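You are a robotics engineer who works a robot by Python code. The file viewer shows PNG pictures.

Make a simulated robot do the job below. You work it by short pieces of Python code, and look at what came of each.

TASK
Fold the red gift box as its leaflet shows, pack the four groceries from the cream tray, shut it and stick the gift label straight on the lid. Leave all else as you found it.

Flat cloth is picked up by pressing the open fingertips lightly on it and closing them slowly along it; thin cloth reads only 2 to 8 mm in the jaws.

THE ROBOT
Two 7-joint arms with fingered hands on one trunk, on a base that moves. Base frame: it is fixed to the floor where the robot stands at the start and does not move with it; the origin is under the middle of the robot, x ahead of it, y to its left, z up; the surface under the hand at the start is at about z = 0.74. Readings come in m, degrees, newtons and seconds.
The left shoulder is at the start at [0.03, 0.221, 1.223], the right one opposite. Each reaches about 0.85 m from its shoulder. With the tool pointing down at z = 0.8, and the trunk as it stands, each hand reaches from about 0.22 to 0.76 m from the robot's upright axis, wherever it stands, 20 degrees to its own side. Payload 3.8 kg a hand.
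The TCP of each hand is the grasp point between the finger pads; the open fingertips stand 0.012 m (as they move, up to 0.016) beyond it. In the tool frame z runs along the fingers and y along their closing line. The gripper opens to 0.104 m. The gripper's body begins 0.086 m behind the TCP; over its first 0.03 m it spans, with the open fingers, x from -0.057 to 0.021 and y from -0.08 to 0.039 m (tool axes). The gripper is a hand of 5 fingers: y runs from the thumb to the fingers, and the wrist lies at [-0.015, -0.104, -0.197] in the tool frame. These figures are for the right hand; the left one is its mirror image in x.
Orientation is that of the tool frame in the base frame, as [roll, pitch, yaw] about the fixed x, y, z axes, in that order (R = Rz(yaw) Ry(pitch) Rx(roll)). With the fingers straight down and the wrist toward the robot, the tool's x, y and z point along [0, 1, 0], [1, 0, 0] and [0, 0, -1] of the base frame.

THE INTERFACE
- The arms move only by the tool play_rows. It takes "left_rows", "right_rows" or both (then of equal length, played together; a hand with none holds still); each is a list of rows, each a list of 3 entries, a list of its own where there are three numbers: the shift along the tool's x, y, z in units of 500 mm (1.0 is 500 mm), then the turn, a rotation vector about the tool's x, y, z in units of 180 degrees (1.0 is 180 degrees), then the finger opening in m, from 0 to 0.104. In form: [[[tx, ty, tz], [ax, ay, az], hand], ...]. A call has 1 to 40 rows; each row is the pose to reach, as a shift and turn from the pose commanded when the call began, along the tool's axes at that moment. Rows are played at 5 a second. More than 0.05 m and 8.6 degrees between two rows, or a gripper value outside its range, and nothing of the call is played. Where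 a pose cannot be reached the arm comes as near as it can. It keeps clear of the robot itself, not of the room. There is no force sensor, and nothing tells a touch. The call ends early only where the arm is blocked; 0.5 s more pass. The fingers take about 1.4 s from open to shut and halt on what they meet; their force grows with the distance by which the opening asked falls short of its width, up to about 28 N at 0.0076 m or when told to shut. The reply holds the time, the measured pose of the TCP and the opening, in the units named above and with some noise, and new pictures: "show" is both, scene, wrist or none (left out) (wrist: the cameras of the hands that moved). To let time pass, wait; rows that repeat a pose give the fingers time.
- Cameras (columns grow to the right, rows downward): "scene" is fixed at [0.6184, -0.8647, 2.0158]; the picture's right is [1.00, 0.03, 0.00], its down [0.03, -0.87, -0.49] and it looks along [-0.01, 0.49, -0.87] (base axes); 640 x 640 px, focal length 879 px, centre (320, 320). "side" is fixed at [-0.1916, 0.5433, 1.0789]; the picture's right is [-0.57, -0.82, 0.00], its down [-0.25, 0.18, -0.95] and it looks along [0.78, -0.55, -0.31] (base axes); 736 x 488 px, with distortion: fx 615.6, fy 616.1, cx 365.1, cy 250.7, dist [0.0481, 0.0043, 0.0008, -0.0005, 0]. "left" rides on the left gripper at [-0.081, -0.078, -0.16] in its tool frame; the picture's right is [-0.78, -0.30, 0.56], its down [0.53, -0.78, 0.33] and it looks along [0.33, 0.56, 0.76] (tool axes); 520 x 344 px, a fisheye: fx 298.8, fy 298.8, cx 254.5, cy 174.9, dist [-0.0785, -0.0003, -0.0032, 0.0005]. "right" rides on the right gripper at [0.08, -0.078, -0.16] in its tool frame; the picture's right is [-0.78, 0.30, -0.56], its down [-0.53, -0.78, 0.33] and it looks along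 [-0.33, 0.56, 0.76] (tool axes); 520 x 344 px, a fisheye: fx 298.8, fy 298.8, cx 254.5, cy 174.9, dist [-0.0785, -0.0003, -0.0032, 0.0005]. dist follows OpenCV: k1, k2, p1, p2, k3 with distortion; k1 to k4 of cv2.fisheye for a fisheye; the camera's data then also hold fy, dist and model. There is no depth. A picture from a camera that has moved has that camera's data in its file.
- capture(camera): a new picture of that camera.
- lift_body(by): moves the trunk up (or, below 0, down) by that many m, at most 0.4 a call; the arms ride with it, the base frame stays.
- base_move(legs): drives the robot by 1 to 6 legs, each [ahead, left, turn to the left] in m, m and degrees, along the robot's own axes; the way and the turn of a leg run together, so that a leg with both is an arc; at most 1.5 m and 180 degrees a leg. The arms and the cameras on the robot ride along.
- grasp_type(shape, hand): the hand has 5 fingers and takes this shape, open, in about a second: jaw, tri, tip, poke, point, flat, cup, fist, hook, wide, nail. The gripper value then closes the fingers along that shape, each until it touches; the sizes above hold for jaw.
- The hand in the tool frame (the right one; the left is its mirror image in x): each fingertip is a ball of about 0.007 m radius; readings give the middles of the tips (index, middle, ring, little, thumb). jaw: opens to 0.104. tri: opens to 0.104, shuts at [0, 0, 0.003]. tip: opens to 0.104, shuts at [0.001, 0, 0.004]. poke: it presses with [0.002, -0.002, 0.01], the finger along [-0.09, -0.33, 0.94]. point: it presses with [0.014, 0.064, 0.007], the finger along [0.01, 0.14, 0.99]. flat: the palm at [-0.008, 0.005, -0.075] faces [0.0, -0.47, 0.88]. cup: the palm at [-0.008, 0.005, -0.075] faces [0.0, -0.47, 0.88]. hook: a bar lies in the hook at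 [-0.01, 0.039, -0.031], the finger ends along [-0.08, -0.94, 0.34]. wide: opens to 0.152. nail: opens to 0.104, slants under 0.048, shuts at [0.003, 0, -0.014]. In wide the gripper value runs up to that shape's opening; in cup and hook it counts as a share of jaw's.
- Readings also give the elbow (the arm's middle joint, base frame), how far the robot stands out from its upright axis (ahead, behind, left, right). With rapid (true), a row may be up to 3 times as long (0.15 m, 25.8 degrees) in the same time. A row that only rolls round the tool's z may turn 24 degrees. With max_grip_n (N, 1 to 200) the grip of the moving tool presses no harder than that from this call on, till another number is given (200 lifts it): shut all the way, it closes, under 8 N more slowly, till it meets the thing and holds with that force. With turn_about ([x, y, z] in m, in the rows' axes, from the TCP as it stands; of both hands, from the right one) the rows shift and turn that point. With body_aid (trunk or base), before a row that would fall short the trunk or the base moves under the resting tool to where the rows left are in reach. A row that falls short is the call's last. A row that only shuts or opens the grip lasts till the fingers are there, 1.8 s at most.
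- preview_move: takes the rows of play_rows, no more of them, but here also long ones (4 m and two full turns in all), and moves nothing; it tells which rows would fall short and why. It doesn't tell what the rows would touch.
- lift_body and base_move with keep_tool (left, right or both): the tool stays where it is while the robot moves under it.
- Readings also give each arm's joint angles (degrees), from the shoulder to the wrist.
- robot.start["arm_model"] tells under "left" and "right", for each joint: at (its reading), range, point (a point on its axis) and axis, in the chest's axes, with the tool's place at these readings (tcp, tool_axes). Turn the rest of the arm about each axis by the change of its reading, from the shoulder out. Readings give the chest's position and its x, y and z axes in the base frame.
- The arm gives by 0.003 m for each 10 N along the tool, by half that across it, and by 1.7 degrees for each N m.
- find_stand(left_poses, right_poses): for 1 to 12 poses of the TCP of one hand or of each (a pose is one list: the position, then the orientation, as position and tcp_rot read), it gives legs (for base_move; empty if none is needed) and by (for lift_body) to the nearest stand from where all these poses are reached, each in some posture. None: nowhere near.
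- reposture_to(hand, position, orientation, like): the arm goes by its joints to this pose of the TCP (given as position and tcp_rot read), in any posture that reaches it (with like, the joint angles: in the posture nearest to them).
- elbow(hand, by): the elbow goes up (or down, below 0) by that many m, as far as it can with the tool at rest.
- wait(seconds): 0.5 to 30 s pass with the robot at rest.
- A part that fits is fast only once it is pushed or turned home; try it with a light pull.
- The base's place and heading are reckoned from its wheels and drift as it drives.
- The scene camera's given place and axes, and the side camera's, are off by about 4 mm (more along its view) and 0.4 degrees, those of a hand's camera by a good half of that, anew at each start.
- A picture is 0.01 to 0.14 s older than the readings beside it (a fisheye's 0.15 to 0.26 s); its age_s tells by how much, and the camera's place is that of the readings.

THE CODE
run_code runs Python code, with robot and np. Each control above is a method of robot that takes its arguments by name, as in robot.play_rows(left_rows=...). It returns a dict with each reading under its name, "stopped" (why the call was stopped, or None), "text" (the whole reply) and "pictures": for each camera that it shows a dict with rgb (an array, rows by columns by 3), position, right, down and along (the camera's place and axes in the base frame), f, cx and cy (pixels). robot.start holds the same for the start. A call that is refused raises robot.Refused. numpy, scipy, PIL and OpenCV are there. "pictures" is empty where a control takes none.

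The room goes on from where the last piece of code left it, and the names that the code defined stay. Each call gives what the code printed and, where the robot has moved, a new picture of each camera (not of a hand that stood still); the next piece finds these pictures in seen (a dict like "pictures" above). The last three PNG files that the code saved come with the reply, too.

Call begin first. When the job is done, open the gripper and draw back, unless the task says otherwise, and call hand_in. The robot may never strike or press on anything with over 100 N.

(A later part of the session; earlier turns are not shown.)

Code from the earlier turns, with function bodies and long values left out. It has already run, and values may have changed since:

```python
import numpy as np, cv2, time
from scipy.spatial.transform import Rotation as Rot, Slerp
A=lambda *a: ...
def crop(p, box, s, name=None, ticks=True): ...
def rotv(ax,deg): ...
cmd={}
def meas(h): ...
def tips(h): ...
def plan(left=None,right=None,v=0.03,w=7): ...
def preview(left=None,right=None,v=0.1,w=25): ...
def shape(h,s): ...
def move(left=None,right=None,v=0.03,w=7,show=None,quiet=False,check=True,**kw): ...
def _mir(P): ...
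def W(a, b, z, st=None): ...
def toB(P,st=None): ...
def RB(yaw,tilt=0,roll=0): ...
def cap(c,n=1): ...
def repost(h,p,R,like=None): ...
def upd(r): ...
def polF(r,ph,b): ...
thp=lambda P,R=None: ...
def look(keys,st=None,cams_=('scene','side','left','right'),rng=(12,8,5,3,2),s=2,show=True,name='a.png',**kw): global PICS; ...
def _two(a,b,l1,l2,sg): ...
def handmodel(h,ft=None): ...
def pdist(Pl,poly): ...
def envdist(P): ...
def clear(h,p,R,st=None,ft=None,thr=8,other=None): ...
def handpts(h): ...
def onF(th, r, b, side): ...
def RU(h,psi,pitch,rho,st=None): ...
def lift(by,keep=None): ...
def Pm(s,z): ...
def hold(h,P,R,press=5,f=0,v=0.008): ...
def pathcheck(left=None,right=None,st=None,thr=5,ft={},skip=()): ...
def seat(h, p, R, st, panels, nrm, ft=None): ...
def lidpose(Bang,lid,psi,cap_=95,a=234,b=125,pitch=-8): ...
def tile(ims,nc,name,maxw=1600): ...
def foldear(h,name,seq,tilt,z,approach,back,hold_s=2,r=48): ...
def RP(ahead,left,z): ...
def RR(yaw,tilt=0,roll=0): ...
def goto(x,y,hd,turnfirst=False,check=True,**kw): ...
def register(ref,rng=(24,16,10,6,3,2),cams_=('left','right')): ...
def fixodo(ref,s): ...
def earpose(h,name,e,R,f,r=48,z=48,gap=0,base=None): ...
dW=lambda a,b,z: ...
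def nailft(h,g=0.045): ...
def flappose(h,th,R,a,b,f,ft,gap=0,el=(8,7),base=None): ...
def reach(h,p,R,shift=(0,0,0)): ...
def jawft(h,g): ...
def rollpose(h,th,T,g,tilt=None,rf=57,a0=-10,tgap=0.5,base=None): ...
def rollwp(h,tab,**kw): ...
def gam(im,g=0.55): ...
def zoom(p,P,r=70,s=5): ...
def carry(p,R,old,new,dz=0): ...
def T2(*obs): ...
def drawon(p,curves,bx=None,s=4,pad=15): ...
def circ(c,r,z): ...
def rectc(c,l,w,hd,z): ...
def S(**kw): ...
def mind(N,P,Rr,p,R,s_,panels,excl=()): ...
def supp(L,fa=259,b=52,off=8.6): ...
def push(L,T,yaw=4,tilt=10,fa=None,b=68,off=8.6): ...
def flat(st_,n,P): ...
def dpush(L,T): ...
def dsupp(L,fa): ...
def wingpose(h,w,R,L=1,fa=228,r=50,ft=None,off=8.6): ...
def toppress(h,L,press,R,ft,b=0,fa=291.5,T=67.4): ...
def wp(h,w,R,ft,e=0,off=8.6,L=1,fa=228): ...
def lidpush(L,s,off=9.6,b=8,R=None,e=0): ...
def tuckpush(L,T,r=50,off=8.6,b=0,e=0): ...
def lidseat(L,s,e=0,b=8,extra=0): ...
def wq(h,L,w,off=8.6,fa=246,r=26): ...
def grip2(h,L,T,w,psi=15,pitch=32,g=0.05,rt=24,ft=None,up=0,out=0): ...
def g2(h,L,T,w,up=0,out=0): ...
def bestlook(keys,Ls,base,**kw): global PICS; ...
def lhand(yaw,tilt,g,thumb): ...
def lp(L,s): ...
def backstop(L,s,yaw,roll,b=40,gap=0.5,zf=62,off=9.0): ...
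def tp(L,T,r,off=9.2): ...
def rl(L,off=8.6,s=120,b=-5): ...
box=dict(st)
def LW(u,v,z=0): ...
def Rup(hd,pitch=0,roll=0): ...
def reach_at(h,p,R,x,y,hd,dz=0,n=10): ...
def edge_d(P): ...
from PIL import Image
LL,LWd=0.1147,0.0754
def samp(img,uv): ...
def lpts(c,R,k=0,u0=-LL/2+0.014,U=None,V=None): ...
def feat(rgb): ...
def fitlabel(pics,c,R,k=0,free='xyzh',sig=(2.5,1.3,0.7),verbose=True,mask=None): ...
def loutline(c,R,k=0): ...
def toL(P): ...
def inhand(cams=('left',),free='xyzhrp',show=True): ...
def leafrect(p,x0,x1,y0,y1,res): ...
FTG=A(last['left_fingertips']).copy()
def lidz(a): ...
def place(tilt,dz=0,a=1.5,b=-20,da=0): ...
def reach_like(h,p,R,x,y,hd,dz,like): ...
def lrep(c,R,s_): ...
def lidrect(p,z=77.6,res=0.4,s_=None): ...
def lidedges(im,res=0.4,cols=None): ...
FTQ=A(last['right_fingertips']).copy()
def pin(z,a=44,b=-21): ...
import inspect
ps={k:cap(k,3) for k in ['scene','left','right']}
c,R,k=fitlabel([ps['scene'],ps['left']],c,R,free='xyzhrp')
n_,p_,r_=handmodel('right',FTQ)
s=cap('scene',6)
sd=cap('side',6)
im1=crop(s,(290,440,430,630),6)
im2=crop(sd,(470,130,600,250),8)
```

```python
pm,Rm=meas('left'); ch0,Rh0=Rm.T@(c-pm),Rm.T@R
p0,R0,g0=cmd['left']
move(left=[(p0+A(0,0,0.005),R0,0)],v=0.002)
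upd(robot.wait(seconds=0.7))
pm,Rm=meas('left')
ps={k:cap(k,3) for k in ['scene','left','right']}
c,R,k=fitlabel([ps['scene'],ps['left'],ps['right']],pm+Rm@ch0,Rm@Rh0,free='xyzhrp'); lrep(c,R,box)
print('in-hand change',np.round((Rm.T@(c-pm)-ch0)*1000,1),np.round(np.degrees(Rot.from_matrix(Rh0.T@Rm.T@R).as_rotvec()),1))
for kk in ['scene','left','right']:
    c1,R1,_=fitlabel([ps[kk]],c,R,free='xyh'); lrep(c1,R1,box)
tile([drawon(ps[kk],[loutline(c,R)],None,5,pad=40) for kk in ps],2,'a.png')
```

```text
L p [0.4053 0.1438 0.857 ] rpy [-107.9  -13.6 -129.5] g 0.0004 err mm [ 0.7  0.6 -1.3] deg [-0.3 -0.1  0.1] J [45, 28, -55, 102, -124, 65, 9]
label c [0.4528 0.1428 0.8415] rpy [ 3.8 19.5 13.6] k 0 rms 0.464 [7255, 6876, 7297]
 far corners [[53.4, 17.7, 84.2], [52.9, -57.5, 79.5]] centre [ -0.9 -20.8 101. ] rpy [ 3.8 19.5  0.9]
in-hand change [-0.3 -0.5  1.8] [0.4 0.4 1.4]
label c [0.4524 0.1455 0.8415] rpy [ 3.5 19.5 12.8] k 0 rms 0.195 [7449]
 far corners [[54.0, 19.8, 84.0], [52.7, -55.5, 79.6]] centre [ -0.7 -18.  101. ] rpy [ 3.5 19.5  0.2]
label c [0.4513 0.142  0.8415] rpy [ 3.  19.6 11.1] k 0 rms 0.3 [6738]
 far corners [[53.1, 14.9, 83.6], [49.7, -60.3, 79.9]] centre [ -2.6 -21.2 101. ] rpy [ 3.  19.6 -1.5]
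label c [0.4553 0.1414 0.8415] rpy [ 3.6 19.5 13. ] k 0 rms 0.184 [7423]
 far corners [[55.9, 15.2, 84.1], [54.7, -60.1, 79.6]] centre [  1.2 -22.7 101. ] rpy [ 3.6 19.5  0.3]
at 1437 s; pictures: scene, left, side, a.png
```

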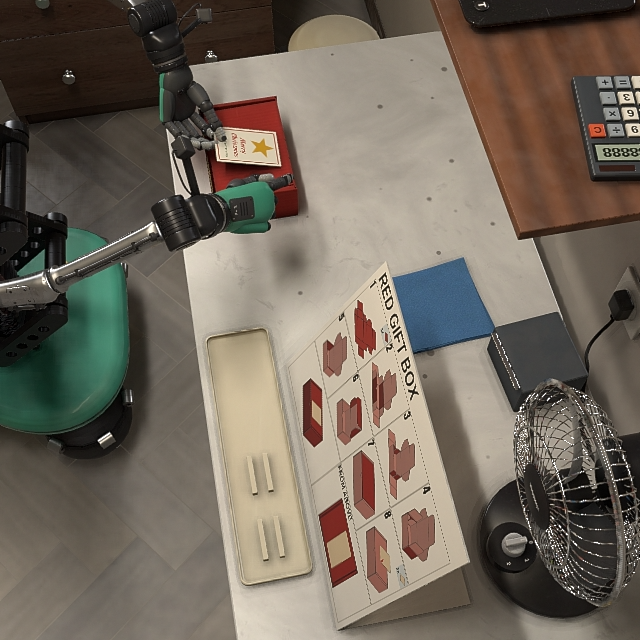

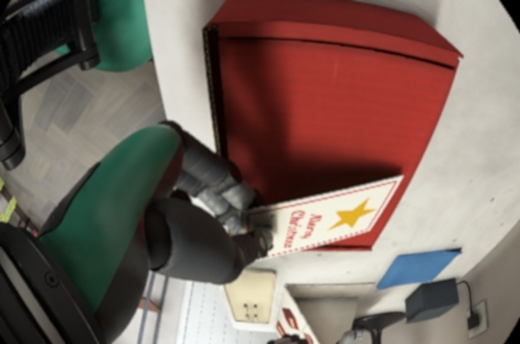

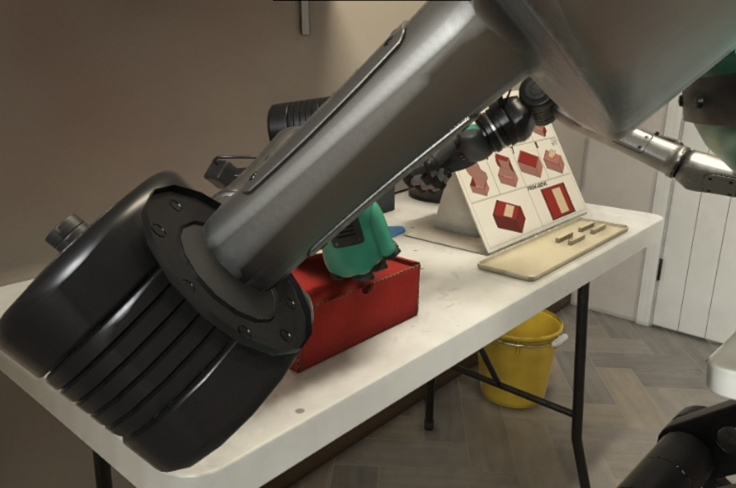

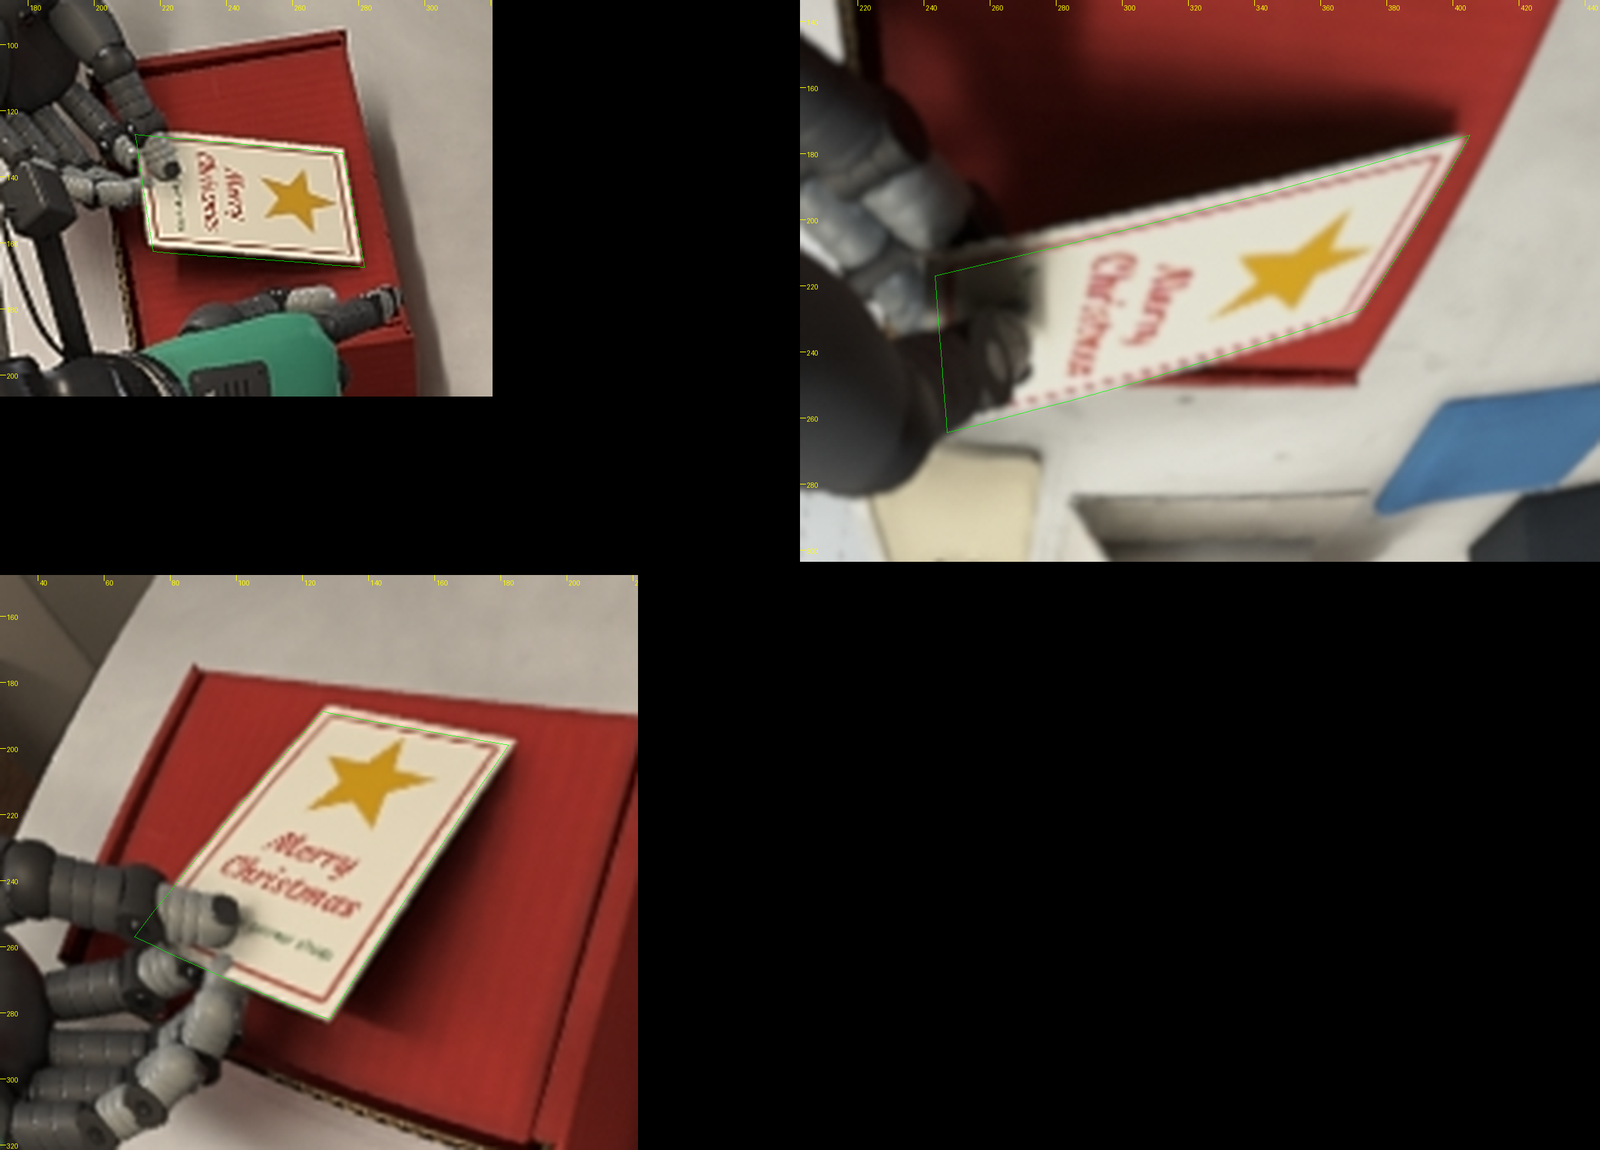

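```python
Rb=rotv([0,0,1],box['yaw'])
Rl_=Rb@Rot.from_euler('xyz',[3.4,19.5,0.0],degrees=True).as_matrix()
cl_=W(-0.7,-20.3,101)
pm,Rm=meas('left')
# in-hand relative to commanded pose (so that commanded offsets cancel)
pc_,Rc_,_=cmd['left']
LC_H,LR_H=Rc_.T@(cl_-pc_),Rc_.T@Rl_
print(lidz(58),lidz(-60))
def handpts(h,p,R,ft):
    n_,P_,r_=handmodel(h,ft); return np.array(n_),(p+P_@R.T),r_*1000
def labelpose(pL,RL): return pL+RL@LC_H,RL@LR_H
def plateclear(h,p,R,ft,c,Rl,skip=('indextip',)):
    n_,P_,r_=handpts(h,p,R,ft); q=(P_-c)@Rl*1000
    d=np.linalg.norm(np.c_[np.maximum(abs(q[:,0])-LL*500,0),np.maximum(abs(q[:,1])-LWd*500,0),q[:,2]],axis=1)-r_
    m=~np.isin(n_,skip); i=np.argmin(np.where(m,d,1e9)); return round(d[i],1),n_[i]
def lidclear(h,p,R,ft,skip=('indextip',)):
    n_,P_,r_=handpts(h,p,R,ft); q=np.array([toB(x) for x in P_])
    d=np.linalg.norm(np.c_[np.maximum(abs(q[:,0]+4)-72,0),np.maximum(abs(q[:,1])-118,0),np.maximum(q[:,2]-78,0)],axis=1)-r_
    m=~np.isin(n_,skip); i=np.argmin(np.where(m,d,1e9)); return round(d[i],1),n_[i]
def hh(pr,Rr,ftr,pl,Rl,ftl):
    n1,P1,r1=handpts('right',pr,Rr,ftr); n2,P2,r2=handpts('left',pl,Rl,ftl)
    D=np.linalg.norm(P1[:,None]-P2[None],axis=2)*1000-r1[:,None]-r2[None]; i,j=np.unravel_index(np.argmin(D),D.shape); return round(D[i,j],1),n1[i],n2[j]
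for tl in [19,16,13,10]:
    pL,RL=place(tl,0,a=-3.3); print(tl,lidclear('left',pL,RL,FTG,skip=()),clear('left',pL,RL,box,FTG,15), reach('left',pL,RL))
pL,RL=place(19,0,a=-3.3); cL,RLab=labelpose(pL,RL); lrep(cL,RLab,box)
for yaw in [0,30,45,60,75,90]:
  for tilt in [-20,-10,0,10]:
    for roll in [0,15,-15]:
        Rr=RB(yaw,tilt,roll); pr=W(44,-20,88)-Rr@FTQ[0]
        print(yaw,tilt,roll,plateclear('right',pr,Rr,FTQ,cL,RLab),lidclear('right',pr,Rr,FTQ),hh(pr,Rr,FTQ,pL,RL,FTG))
```

```text
e'))
30 -10 0 (np.float64(14.5), np.str_('index2')) (np.float64(17.8), np.str_('index2')) (np.float64(41.7), np.str_('th2'), np.str_('thtip'))
30 -10 15 (np.float64(14.4), np.str_('index2')) (np.float64(17.0), np.str_('index2')) (np.float64(50.4), np.str_('th2'), np.str_('thtip'))
30 -10 -15 (np.float64(13.5), np.str_('index2')) (np.float64(17.4), np.str_('index2')) (np.float64(24.7), np.str_('cam'), np.str_('flange'))
30 0 0 (np.float64(10.1), np.str_('th2')) (np.float64(17.9), np.str_('index2')) (np.float64(37.9), np.str_('th2'), np.str_('thtip'))
30 0 15 (np.float64(10.6), np.str_('th2')) (np.float64(17.2), np.str_('index2')) (np.float64(45.5), np.str_('th2'), np.str_('thtip'))
30 0 -15 (np.float64(7.7), np.str_('th2')) (np.float64(17.6), np.str_('index2')) (np.float64(28.2), np.str_('th1'), np.str_('thtip'))
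30 10 0 (np.float64(-0.3), np.str_('th2')) (np.float64(17.6), np.str_('index2')) (np.float64(35.7), np.str_('th1'), np.str_('ringtip'))
30 10 15 (np.float64(0.2), np.str_('th2')) (np.float64(16.9), np.str_('index2')) (np.float64(42.4), np.str_('th2'), np.str_('thtip'))
30 10 -15 (np.float64(-2.0), np.str_('th2')) (np.float64(17.3), np.str_('index2')) (np.float64(26.7), np.str_('th1'), np.str_('ringtip'))
45 -20 0 (np.float64(14.4), np.str_('index2')) (np.float64(17.1), np.str_('index2')) (np.float64(56.2), np.str_('th2'), np.str_('thtip'))
45 -20 15 (np.float64(14.6), np.str_('index2')) (np.float64(16.4), np.str_('index2')) (np.float64(67.2), np.str_('th2'), np.str_('thtip'))
45 -20 -15 (np.float64(13.2), np.str_('index2')) (np.float64(16.8), np.str_('index2')) (np.float64(44.7), np.str_('th2'), np.str_('thtip'))
45 -10 0 (np.float64(14.4), np.str_('index2')) (np.float64(17.8), np.str_('index2')) (np.float64(53.3), np.str_('th2'), np.str_('thtip'))
45 -10 15 (np.float64(14.6), np.str_('index2')) (np.float64(17.0), np.str_('index2')) (np.float64(62.9), np.str_('th2'), np.str_('thtip'))
45 -10 -15 (np.float64(13.1), np.str_('index2')) (np.float64(17.4), np.str_('index2')) (np.float64(43.5), np.str_('th2'), np.str_('thtip'))
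45 0 0 (np.float64(12.8), np.str_('th2')) (np.float64(17.9), np.str_('index2')) (np.float64(52.0), np.str_('th2'), np.str_('thtip'))
45 0 15 (np.float64(14.2), np.str_('index2')) (np.float64(17.2), np.str_('index2')) (np.float64(59.5), np.str_('th2'), np.str_('thtip'))
45 0 -15 (np.float64(9.9), np.str_('th2')) (np.float64(17.6), np.str_('index2')) (np.float64(44.4), np.str_('th2'), np.str_('thtip'))
45 10 0 (np.float64(2.9), np.str_('th2')) (np.float64(17.6), np.str_('index2')) (np.float64(52.3), np.str_('th2'), np.str_('thtip'))
45 10 15 (np.float64(4.8), np.str_('th2')) (np.float64(16.9), np.str_('index2')) (np.float64(57.4), np.str_('th2'), np.str_('thtip'))
45 10 -15 (np.float64(0.6), np.str_('th2')) (np.float64(17.3), np.str_('index2')) (np.float64(47.2), np.str_('thtip'), np.str_('indextip'))
60 -20 0 (np.float64(14.1), np.str_('index2')) (np.float64(17.1), np.str_('index2')) (np.float64(64.8), np.str_('thtip'), np.str_('thtip'))
60 -20 15 (np.float64(14.5), np.str_('index2')) (np.float64(16.4), np.str_('index2')) (np.float64(74.1), np.str_('thtip'), np.str_('thtip'))
60 -20 -15 (np.float64(12.7), np.str_('index2')) (np.float64(16.8), np.str_('index2')) (np.float64(54.5), np.str_('th2'), np.str_('thtip'))
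60 -10 0 (np.float64(14.3), np.str_('index2')) (np.float64(17.8), np.str_('index2')) (np.float64(63.4), np.str_('thtip'), np.str_('thtip'))
60 -10 15 (np.float64(14.7), np.str_('index2')) (np.float64(17.0), np.str_('index2')) (np.float64(71.9), np.str_('thtip'), np.str_('thtip'))
60 -10 -15 (np.float64(12.8), np.str_('index2')) (np.float64(17.4), np.str_('index2')) (np.float64(54.9), np.str_('thtip'), np.str_('thtip'))
60 0 0 (np.float64(14.0), np.str_('index2')) (np.float64(17.9), np.str_('index2')) (np.float64(62.7), np.str_('thtip'), np.str_('thtip'))
60 0 15 (np.float64(14.4), np.str_('index2')) (np.float64(17.2), np.str_('index2')) (np.float64(69.9), np.str_('thtip'), np.str_('thtip'))
60 0 -15 (np.float64(12.5), np.str_('index2')) (np.float64(17.6), np.str_('index2')) (np.float64(55.7), np.str_('thtip'), np.str_('thtip'))
60 10 0 (np.float64(9.8), np.str_('thtip')) (np.float64(17.6), np.str_('index2')) (np.float64(62.4), np.str_('thtip'), np.str_('indextip'))
60 10 15 (np.float64(11.9), np.str_('thtip')) (np.float64(16.9), np.str_('index2')) (np.float64(68.1), np.str_('thtip'), np.str_('indextip'))
60 10 -15 (np.float64(6.8), np.str_('thtip')) (np.float64(17.3), np.str_('index2')) (np.float64(56.9), np.str_('thtip'), np.str_('indextip'))
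75 -20 0 (np.float64(13.7), np.str_('index2')) (np.float64(17.1), np.str_('index2')) (np.float64(70.0), np.str_('thtip'), np.str_('thtip'))
75 -20 15 (np.float64(14.3), np.str_('index2')) (np.float64(16.4), np.str_('index2')) (np.float64(74.6), np.str_('indextip'), np.str_('indextip'))
75 -20 -15 (np.float64(12.2), np.str_('index2')) (np.float64(16.8), np.str_('index2')) (np.float64(60.5), np.str_('thtip'), np.str_('thtip'))
75 -10 0 (np.float64(14.1), np.str_('index2')) (np.float64(17.8), np.str_('index2')) (np.float64(70.3), np.str_('thtip'), np.str_('thtip'))
75 -10 15 (np.float64(14.7), np.str_('index2')) (np.float64(17.0), np.str_('index2')) (np.float64(74.6), np.str_('indextip'), np.str_('indextip'))
75 -10 -15 (np.float64(12.5), np.str_('index2')) (np.float64(17.4), np.str_('index2')) (np.float64(62.0), np.str_('thtip'), np.str_('thtip'))
75 0 0 (np.float64(14.0), np.str_('index2')) (np.float64(17.9), np.str_('index2')) (np.float64(71.0), np.str_('thtip'), np.str_('thtip'))
75 0 15 (np.float64(14.6), np.str_('index2')) (np.float64(17.2), np.str_('index2')) (np.float64(74.6), np.str_('indextip'), np.str_('indextip'))
75 0 -15 (np.float64(12.4), np.str_('index2')) (np.float64(17.6), np.str_('index2')) (np.float64(64.2), np.str_('thtip'), np.str_('thtip'))
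75 10 0 (np.float64(13.5), np.str_('index2')) (np.float64(17.6), np.str_('index2')) (np.float64(71.8), np.str_('thtip'), np.str_('indextip'))
75 10 15 (np.float64(14.1), np.str_('index2')) (np.float64(16.9), np.str_('index2')) (np.float64(74.6), np.str_('indextip'), np.str_('indextip'))
75 10 -15 (np.float64(11.1), np.str_('thtip')) (np.float64(17.3), np.str_('index2')) (np.float64(65.0), np.str_('index1'), np.str_('thtip'))
90 -20 0 (np.float64(13.3), np.str_('index2')) (np.float64(17.1), np.str_('index2')) (np.float64(72.6), np.str_('index2'), np.str_('indextip'))
90 -20 15 (np.float64(13.9), np.str_('index2')) (np.float64(16.4), np.str_('index2')) (np.float64(74.6), np.str_('indextip'), np.str_('indextip'))
90 -20 -15 (np.float64(11.7), np.str_('index2')) (np.float64(16.8), np.str_('index2')) (np.float64(65.0), np.str_('index1'), np.str_('th2'))
90 -10 0 (np.float64(13.9), np.str_('index2')) (np.float64(17.8), np.str_('index2')) (np.float64(72.8), np.str_('index2'), np.str_('indextip'))
90 -10 15 (np.float64(14.5), np.str_('index2')) (np.float64(17.0), np.str_('index2')) (np.float64(74.6), np.str_('indextip'), np.str_('indextip'))
90 -10 -15 (np.float64(12.3), np.str_('index2')) (np.float64(17.4), np.str_('index2')) (np.float64(66.4), np.str_('index1'), np.str_('thtip'))
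90 0 0 (np.float64(14.1), np.str_('index2')) (np.float64(17.9), np.str_('index2')) (np.float64(73.1), np.str_('index2'), np.str_('indextip'))
90 0 15 (np.float64(14.7), np.str_('index2')) (np.float64(17.2), np.str_('index2')) (np.float64(74.6), np.str_('indextip'), np.str_('indextip'))
90 0 -15 (np.float64(12.4), np.str_('index2')) (np.float64(17.6), np.str_('index2')) (np.float64(68.0), np.str_('index1'), np.str_('thtip'))
90 10 0 (np.float64(13.8), np.str_('index2')) (np.float64(17.6), np.str_('index2')) (np.float64(73.5), np.str_('index2'), np.str_('indextip'))
90 10 15 (np.float64(14.4), np.str_('index2')) (np.float64(16.9), np.str_('index2')) (np.float64(74.6), np.str_('indextip'), np.str_('indextip'))
90 10 -15 (np.float64(12.2), np.str_('index2')) (np.float64(17.3), np.str_('index2')) (np.float64(69.5), np.str_('index2'), np.str_('indextip'))
at 1437 s; pictures: none, as the robot has not moved
```

```python
print(lidz(58),lidz(-60))
for tl in [19,16,13]:
    pL,RL=place(tl,0,a=-3.3); print(tl,lidclear('left',pL,RL,FTG,skip=()),clear('left',pL,RL,box,FTG,15))
    try: print(preview(left=[(pL,RL,0)]))
    except Exception as e: print('E',e)
pL,RL=place(19,0,a=-3.3); cL,RLab=labelpose(pL,RL); lrep(cL,RLab,box)
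for yaw,tilt,roll in [(45,-10,0),(60,-10,0),(60,0,0),(75,0,0),(60,-15,10),(45,-15,10)]:
    Rr=RB(yaw,tilt,roll); pr=W(44,-20,88)-Rr@FTQ[0]
    print(yaw,tilt,roll,reach('right',pr,Rr))
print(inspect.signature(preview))
```

```text
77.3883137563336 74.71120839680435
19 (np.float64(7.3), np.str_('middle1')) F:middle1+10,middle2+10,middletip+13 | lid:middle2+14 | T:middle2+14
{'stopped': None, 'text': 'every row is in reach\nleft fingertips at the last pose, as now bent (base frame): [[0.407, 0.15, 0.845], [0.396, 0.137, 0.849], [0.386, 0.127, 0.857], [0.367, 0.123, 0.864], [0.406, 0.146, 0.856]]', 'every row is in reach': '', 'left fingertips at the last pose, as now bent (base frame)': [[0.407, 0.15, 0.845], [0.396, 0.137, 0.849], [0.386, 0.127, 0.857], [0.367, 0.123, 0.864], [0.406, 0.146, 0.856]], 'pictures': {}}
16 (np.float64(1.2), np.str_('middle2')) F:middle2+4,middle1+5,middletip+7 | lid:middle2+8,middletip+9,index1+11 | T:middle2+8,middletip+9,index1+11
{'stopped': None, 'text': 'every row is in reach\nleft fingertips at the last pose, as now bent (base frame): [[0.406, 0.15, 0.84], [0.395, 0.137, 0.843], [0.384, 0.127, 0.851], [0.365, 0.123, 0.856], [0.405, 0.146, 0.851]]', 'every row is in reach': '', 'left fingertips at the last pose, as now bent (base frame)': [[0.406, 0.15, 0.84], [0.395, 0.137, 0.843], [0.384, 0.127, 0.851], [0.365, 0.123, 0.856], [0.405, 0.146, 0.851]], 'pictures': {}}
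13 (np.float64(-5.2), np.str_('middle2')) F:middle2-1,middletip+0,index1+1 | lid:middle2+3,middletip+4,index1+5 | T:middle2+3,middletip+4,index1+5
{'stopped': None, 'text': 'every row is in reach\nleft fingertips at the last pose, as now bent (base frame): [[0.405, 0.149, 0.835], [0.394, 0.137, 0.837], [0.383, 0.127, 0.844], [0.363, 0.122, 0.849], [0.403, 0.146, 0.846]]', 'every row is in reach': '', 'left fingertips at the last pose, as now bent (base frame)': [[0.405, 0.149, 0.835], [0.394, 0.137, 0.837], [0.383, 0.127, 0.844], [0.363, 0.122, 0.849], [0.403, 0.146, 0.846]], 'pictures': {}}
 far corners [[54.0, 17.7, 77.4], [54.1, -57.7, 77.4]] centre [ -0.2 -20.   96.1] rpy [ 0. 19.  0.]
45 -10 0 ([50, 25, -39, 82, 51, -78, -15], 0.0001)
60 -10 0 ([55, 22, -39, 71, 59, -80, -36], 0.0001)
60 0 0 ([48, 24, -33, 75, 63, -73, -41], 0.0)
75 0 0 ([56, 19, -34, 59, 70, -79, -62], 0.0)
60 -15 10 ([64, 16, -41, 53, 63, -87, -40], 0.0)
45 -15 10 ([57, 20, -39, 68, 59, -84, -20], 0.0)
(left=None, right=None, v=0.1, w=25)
at 1437 s; pictures: scene, side
```

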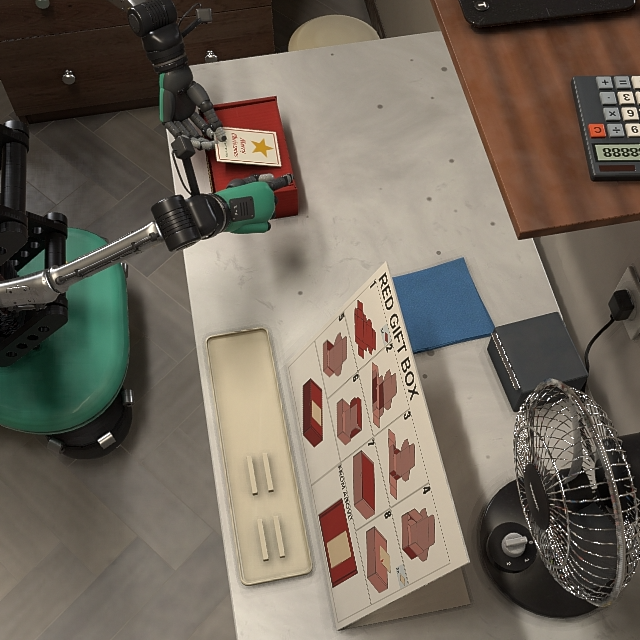

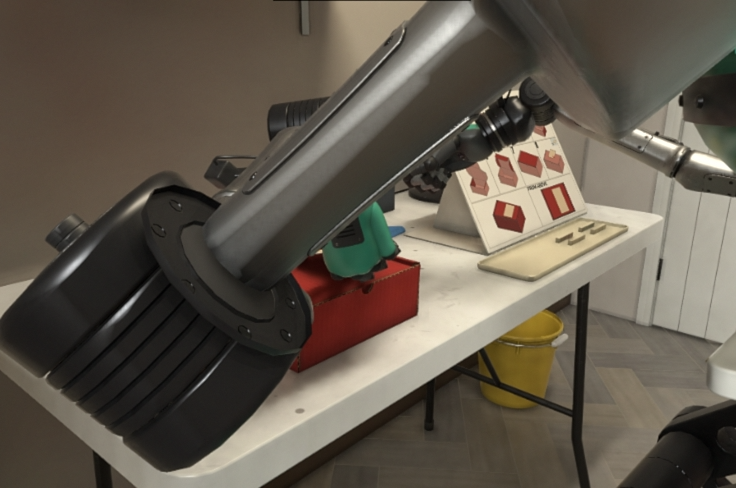

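```python
def place2(tilt,dz=0,af=54,b=-20,dyaw=0.6,roll=0):
    Rl=rotv([0,0,1],box['yaw']+dyaw)@rotv([0,1,0],tilt+1e-9)@rotv([1,0,0],roll+1e-9); far=W(af,b,lidz(58)+dz); c=far-Rl@A(LL/2,0,0)
    R=Rl@LR_H.T; return c-R@LC_H,R
pL,RL=place2(19,2.5)
move(left=[(pL,RL,0)],v=0.003,w=2)
upd(robot.wait(seconds=0.7))
ps={k:cap(k,4) for k in ['scene','left','right']}
cL,RLab=labelpose(pL,RL); lrep(cL,RLab,box)
for kk in ['scene','left','right']:
    c1,R1,_=fitlabel([ps[kk]],cL,RLab,free='xyh'); lrep(c1,R1,box)
c,R,k=fitlabel([ps['scene'],ps['right']],cL,RLab,free='xyzhrp'); lrep(c,R,box)
ims=[lidrect(ps[kk],z=78.5) for kk in ['scene','right','left']]
for im in ims: print(lidedges(im,cols=[100,80,60,40,20,0,-20,-40,-60,-80]))
tile([Image.fromarray(i) for i in ims],2,'a.png')
```

```text
L p [0.4069 0.1433 0.8547] rpy [-105.2  -15.2 -128.6] g 0.0004 err mm [ 2.1  0.8 -0.2] deg [-0.1  0.1 -0.1] J [43, 29, -54, 102, -124, 61, 9]
 far corners [[53.6, 17.7, 79.9], [54.4, -57.7, 79.9]] centre [ -0.2 -20.6  98.6] rpy [ 0.  19.   0.6]
label c [0.4531 0.1464 0.8391] rpy [-0.1 19.  13. ] k 0 rms 0.184 [7463]
 far corners [[54.2, 20.7, 79.8], [54.7, -54.7, 79.9]] centre [  0.2 -17.3  98.6] rpy [-0.1 19.   0.4]
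label c [0.4516 0.14   0.8391] rpy [-0.5 19.  11.8] k 0 rms 0.294 [6734]
 far corners [[52.0, 13.6, 79.6], [51.0, -61.8, 80.2]] centre [ -2.7 -23.3  98.6] rpy [-0.5 19.  -0.9]
label c [0.4563 0.1422 0.8391] rpy [ 0.  19.  13.3] k 0 rms 0.213 [7418]
 far corners [[56.2, 16.2, 79.9], [57.0, -59.2, 79.9]] centre [  2.4 -22.1  98.6] rpy [ 0.  19.   0.6]
label c [0.4547 0.1387 0.8442] rpy [ 0.1 19.4 13.9] k 0 rms 0.366 [7224, 7346]
 far corners [[53.4, 13.6, 84.7], [54.9, -61.8, 84.6]] centre [  0.1 -25.2 103.7] rpy [ 0.1 19.4  1.2]
[(100, np.float64(67.9)), (80, np.float64(67.2)), (60, np.float64(67.6)), (40, np.float64(68.3)), (20, np.float64(69.8)), (0, np.float64(70.4)), (-20, np.float64(70.6)), (-40, np.float64(70.9)), (-60, np.float64(71.2)), (-80, np.float64(-46.6))]
[(100, np.float64(67.7)), (80, np.float64(68.0)), (60, np.float64(68.2)), (40, np.float64(68.5)), (20, np.float64(68.5)), (0, np.float64(68.8)), (-20, np.float64(68.9)), (-40, np.float64(69.1)), (-60, np.float64(69.2)), (-80, np.float64(69.2))]
[(100, np.float64(61.7)), (80, np.float64(61.9)), (60, np.float64(62.1)), (40, np.float64(62.2)), (20, np.float64(62.2)), (0, np.float64(62.3)), (-20, np.float64(62.4)), (-40, np.float64(62.6)), (-60, np.float64(62.6)), (-80, np.float64(62.8))]
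at 1438 s; pictures: scene, left, side, a.png
```

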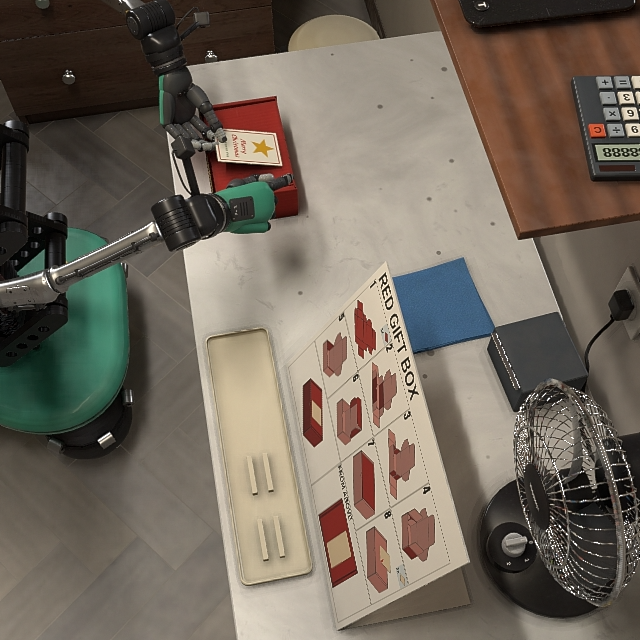

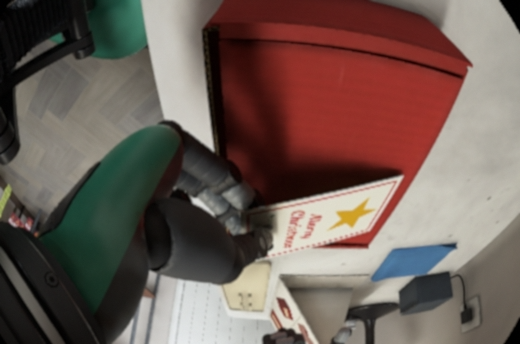

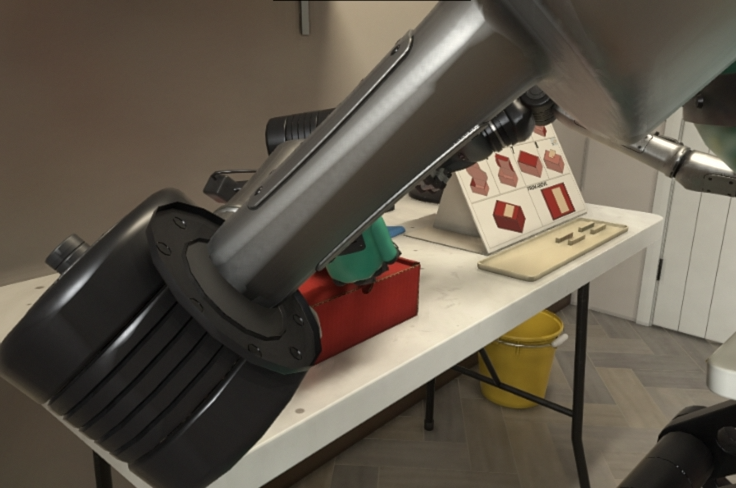

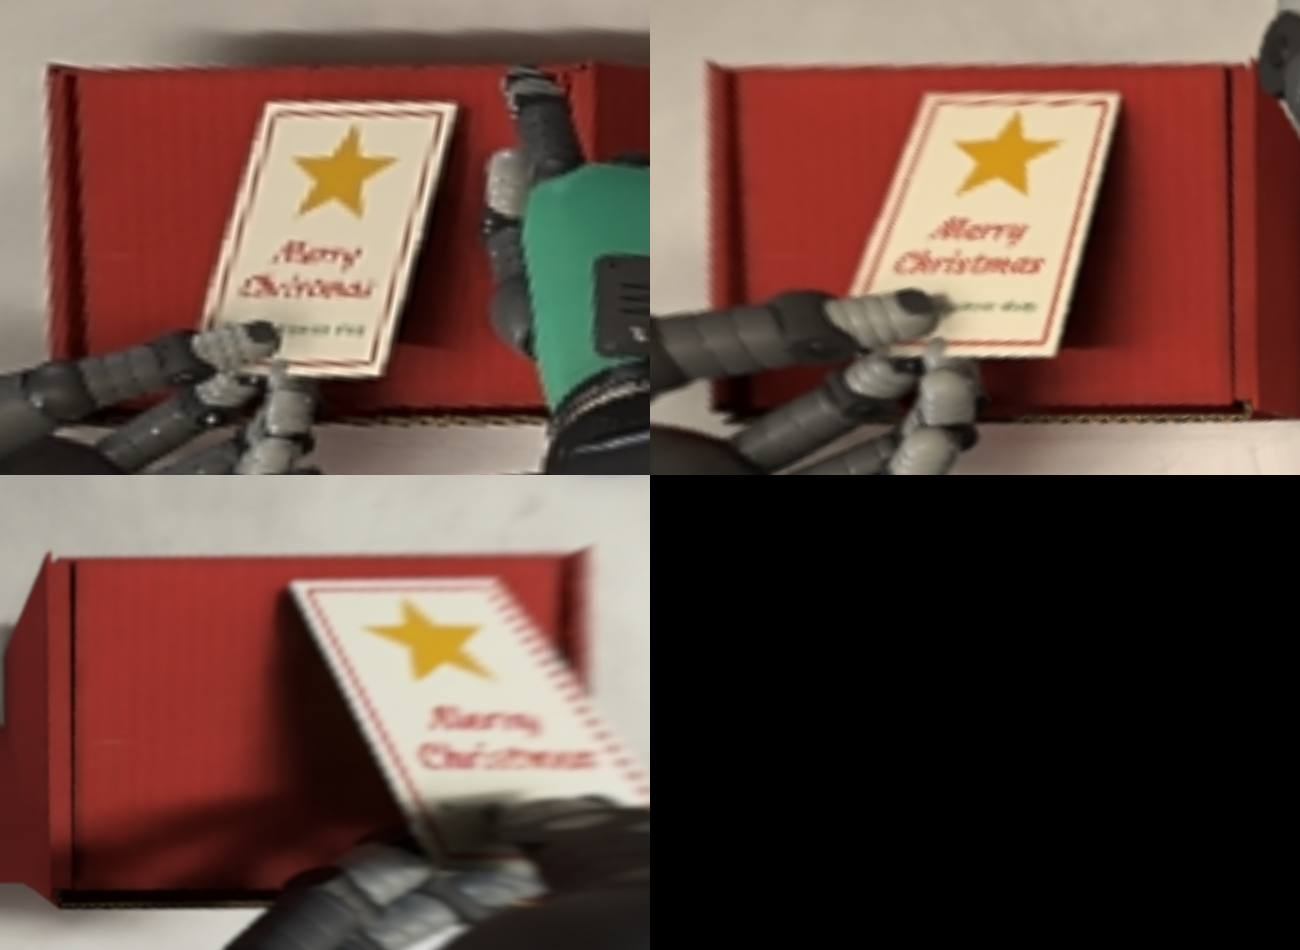

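```python
pL,RL=place2(19,-0.5,af=53)
move(left=[(pL,RL,0)],v=0.002,w=2)
upd(robot.wait(seconds=0.7))
ps={k:cap(k,4) for k in ['scene','left','right']}
cL,RLab=labelpose(pL,RL); lrep(cL,RLab,box)
for kk in ['scene','left','right']:
    c1,R1,_=fitlabel([ps[kk]],cL,RLab,free='xyh'); lrep(c1,R1,box)
ims=[lidrect(ps[kk],z=77.6) for kk in ['scene','right','left']]
tile([Image.fromarray(i) for i in ims],2,'a.png')
tile([crop(ps['left'],(320,140,440,270),6),crop(ps['right'],(100,160,220,290),6)],2,'b.png')
```

```text
L p [0.4027 0.1436 0.8527] rpy [-105.2  -15.2 -128.7] g 0.0004 err mm [-1.2  1.4  0.8] deg [-0.1  0.1 -0.2] J [42, 29, -55, 103, -124, 61, 9]
 far corners [[52.6, 17.7, 76.9], [53.4, -57.7, 76.9]] centre [ -1.2 -20.6  95.6] rpy [ 0.  19.   0.6]
label c [0.452  0.1451 0.8361] rpy [-0.  19.  13.1] k 0 rms 0.188 [7468]
 far corners [[52.7, 19.7, 76.9], [53.3, -55.7, 76.9]] centre [ -1.2 -18.4  95.6] rpy [-0.  19.   0.5]
label c [0.4515 0.1386 0.8361] rpy [-0.6 19.  11.6] k 0 rms 0.303 [6746]
 far corners [[51.7, 12.0, 76.5], [50.5, -63.3, 77.2]] centre [ -3.1 -24.6  95.6] rpy [-0.6 19.  -1.1]
label c [0.455  0.1408 0.8361] rpy [-0.  19.  13.3] k 0 rms 0.186 [7414]
 far corners [[54.6, 15.0, 76.9], [55.4, -60.4, 76.9]] centre [  0.8 -23.3  95.6] rpy [-0.  19.   0.6]
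at 1440 s; pictures: scene, left, side, a.png, b.png
```

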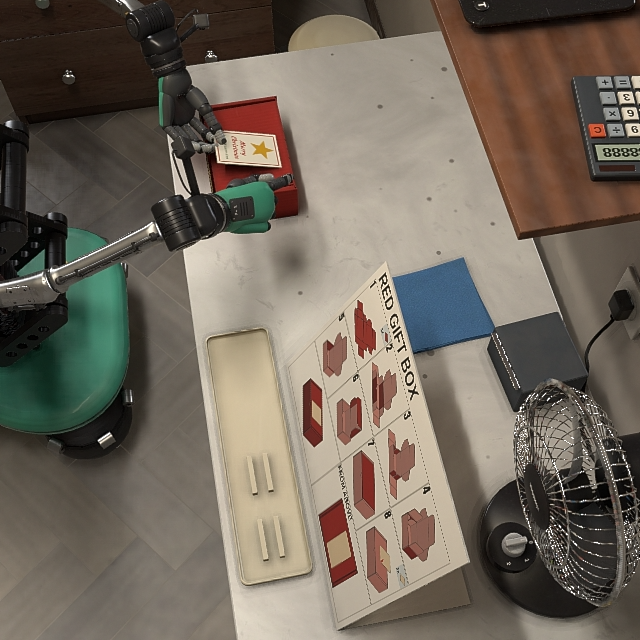

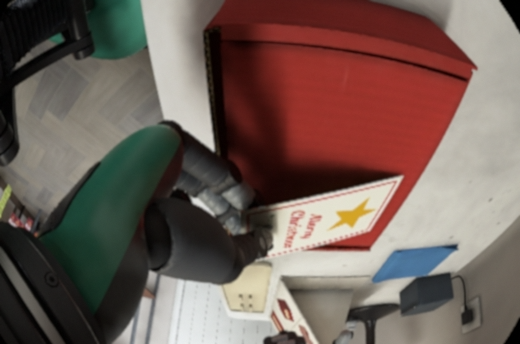

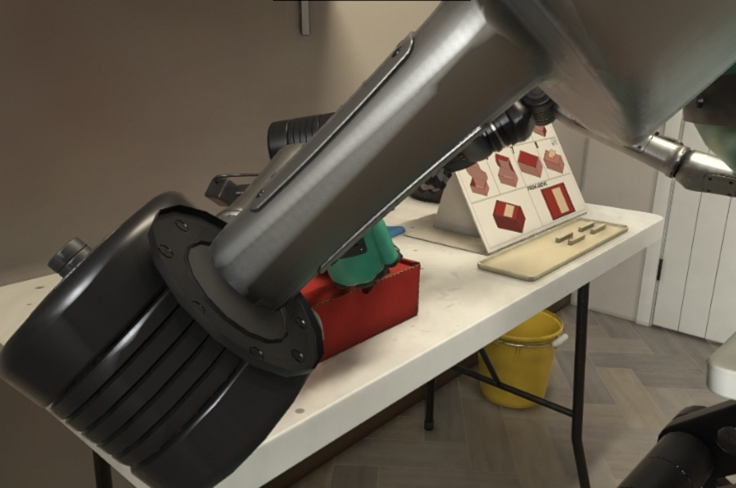

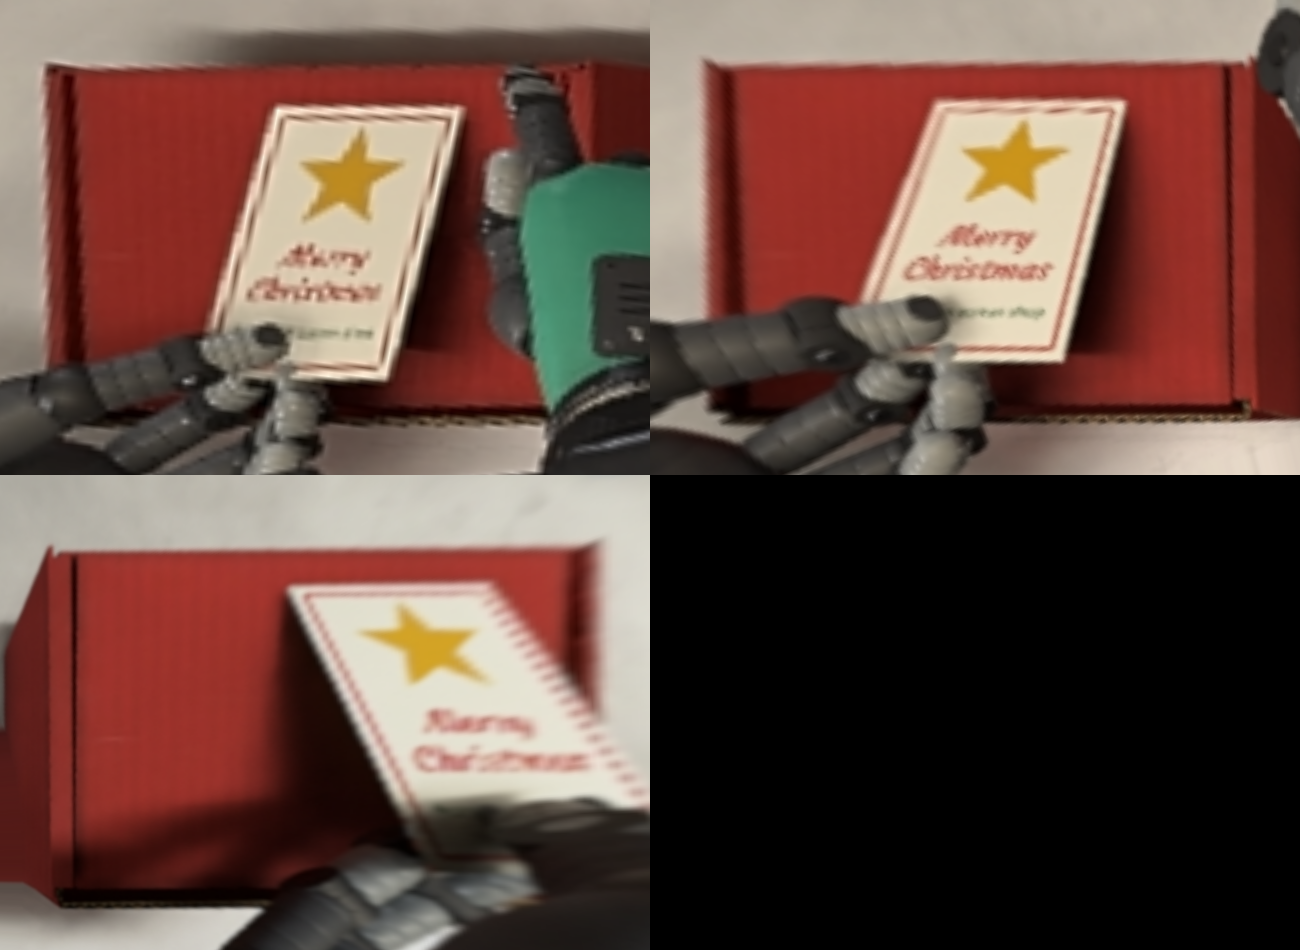

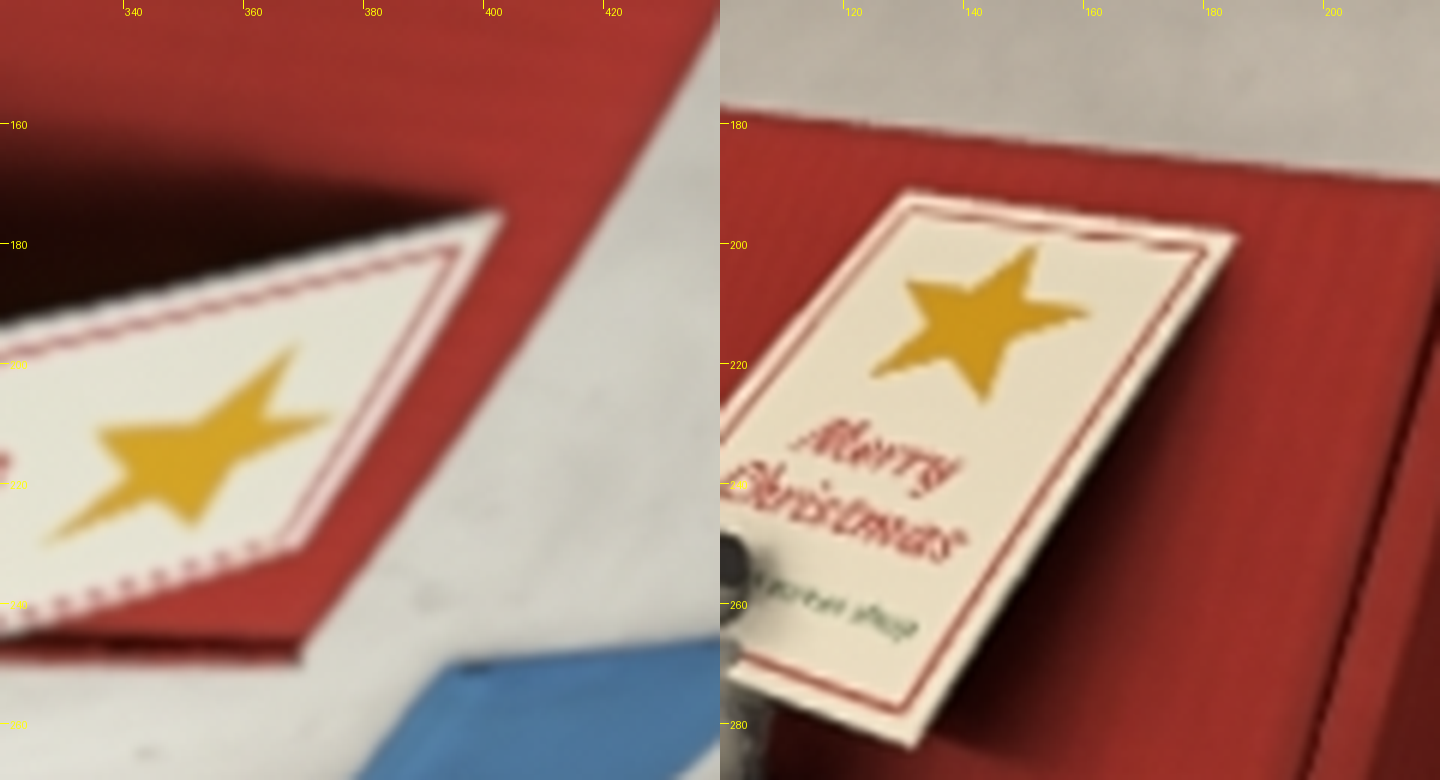

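```python
Rpin=RB(60,-5,0)
def chk(path,ft=FTQ):
    out=plan(None,path,0.02,6)['right']; a=min(plateclear('right',p,R,ft,cL,RLab) for p,R,g in out); b=min(lidclear('right',p,R,ft) for p,R,g in out); c_=min(hh(p,R,ft,cmd['left'][0],cmd['left'][1],FTG) for p,R,g in out)
    print('label',a,'lid',b,'hands',c_); return min(a[0],b[0],c_[0])
g=cmd['right'][2]
path=[(*pin(165,45,-110),g),(*pin(140,45,-21),g),(*pin(105,45,-21),g)]
if chk(path)>10:
    move(right=path,v=0.05,w=15)
    upd(robot.wait(seconds=0.7)); print(np.round([toB(t) for t in tips('right')],1))
```

```text
label (np.float64(31.4), np.str_('index2')) lid (np.float64(34.9), np.str_('index2')) hands (np.float64(67.5), np.str_('thtip'), np.str_('thtip'))
Traceback (most recent call last):
  File "code244", line 9, in <module>
    move(right=path,v=0.05,w=15)
    ~~~~^^^^^^^^^^^^^^^^^^^^^^^^
  File "code15", line 18, in move
    r=upd(robot.play_rows(**args,**kw)); ex=extra(r)
          ~~~~~~~~~~~~~~~^^^^^^^^^^^^^
Refused: row 1 steps farther than a row can; nothing moved
at 1440 s; pictures: scene, side
```

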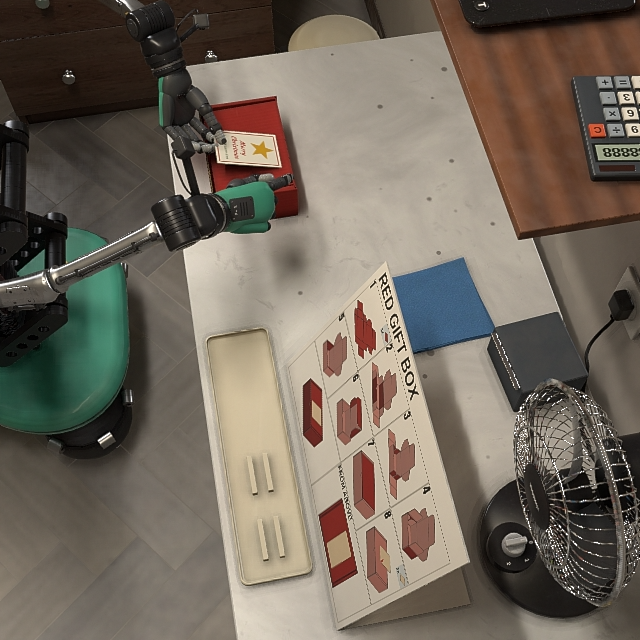

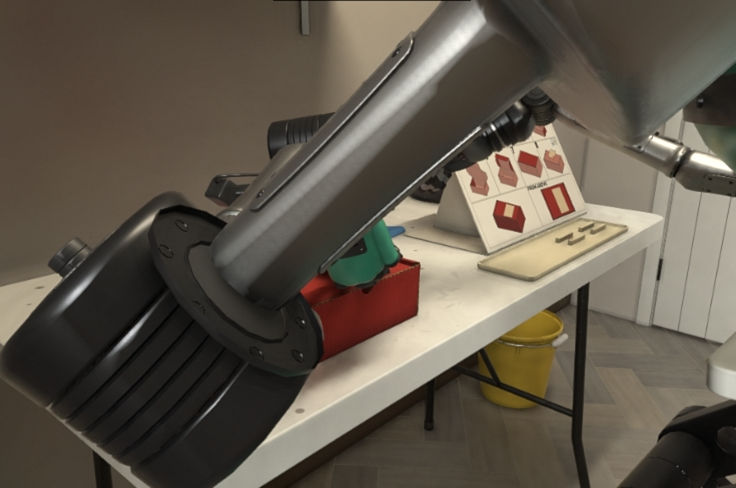

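```python
move(right=path,v=0.012,w=4)
upd(robot.wait(seconds=0.7)); print(np.round([toB(t) for t in tips('right')],1)); print(np.round([toB(t) for t in tips('left')],1))
ps={k:cap(k,3) for k in ['scene','left','right']}
tile([crop(ps['scene'],(170,80,330,230),5),crop(ps['left'],(200,60,480,300),3),crop(ps['right'],(0,0,520,344),2)],2,'a.png')
```

```text
R p [0.4923 0.0894 0.8506] rpy [-174.9   -0.2  162.8] g 0.0002 err mm [-0.5  0.2 -0.6] deg [-0.   0.2  0.2] J [52, 23, -34, 75, 60, -79, -38]
[[  44.4  -20.7  104.6]
 [  32.3  -87.9  169.4]
 [  45.6  -97.4  174.8]
 [  56.  -104.4  177.6]
 [  27.   -44.2  134.8]]
[[-43.6  -9.2 104.1]
 [-57.1 -21.7 107.9]
 [-68.2 -27.5 116.2]
 [-87.6 -27.7 123. ]
 [-44.9 -13.1 115. ]]
at 1447 s; pictures: scene, right, side, a.png
```

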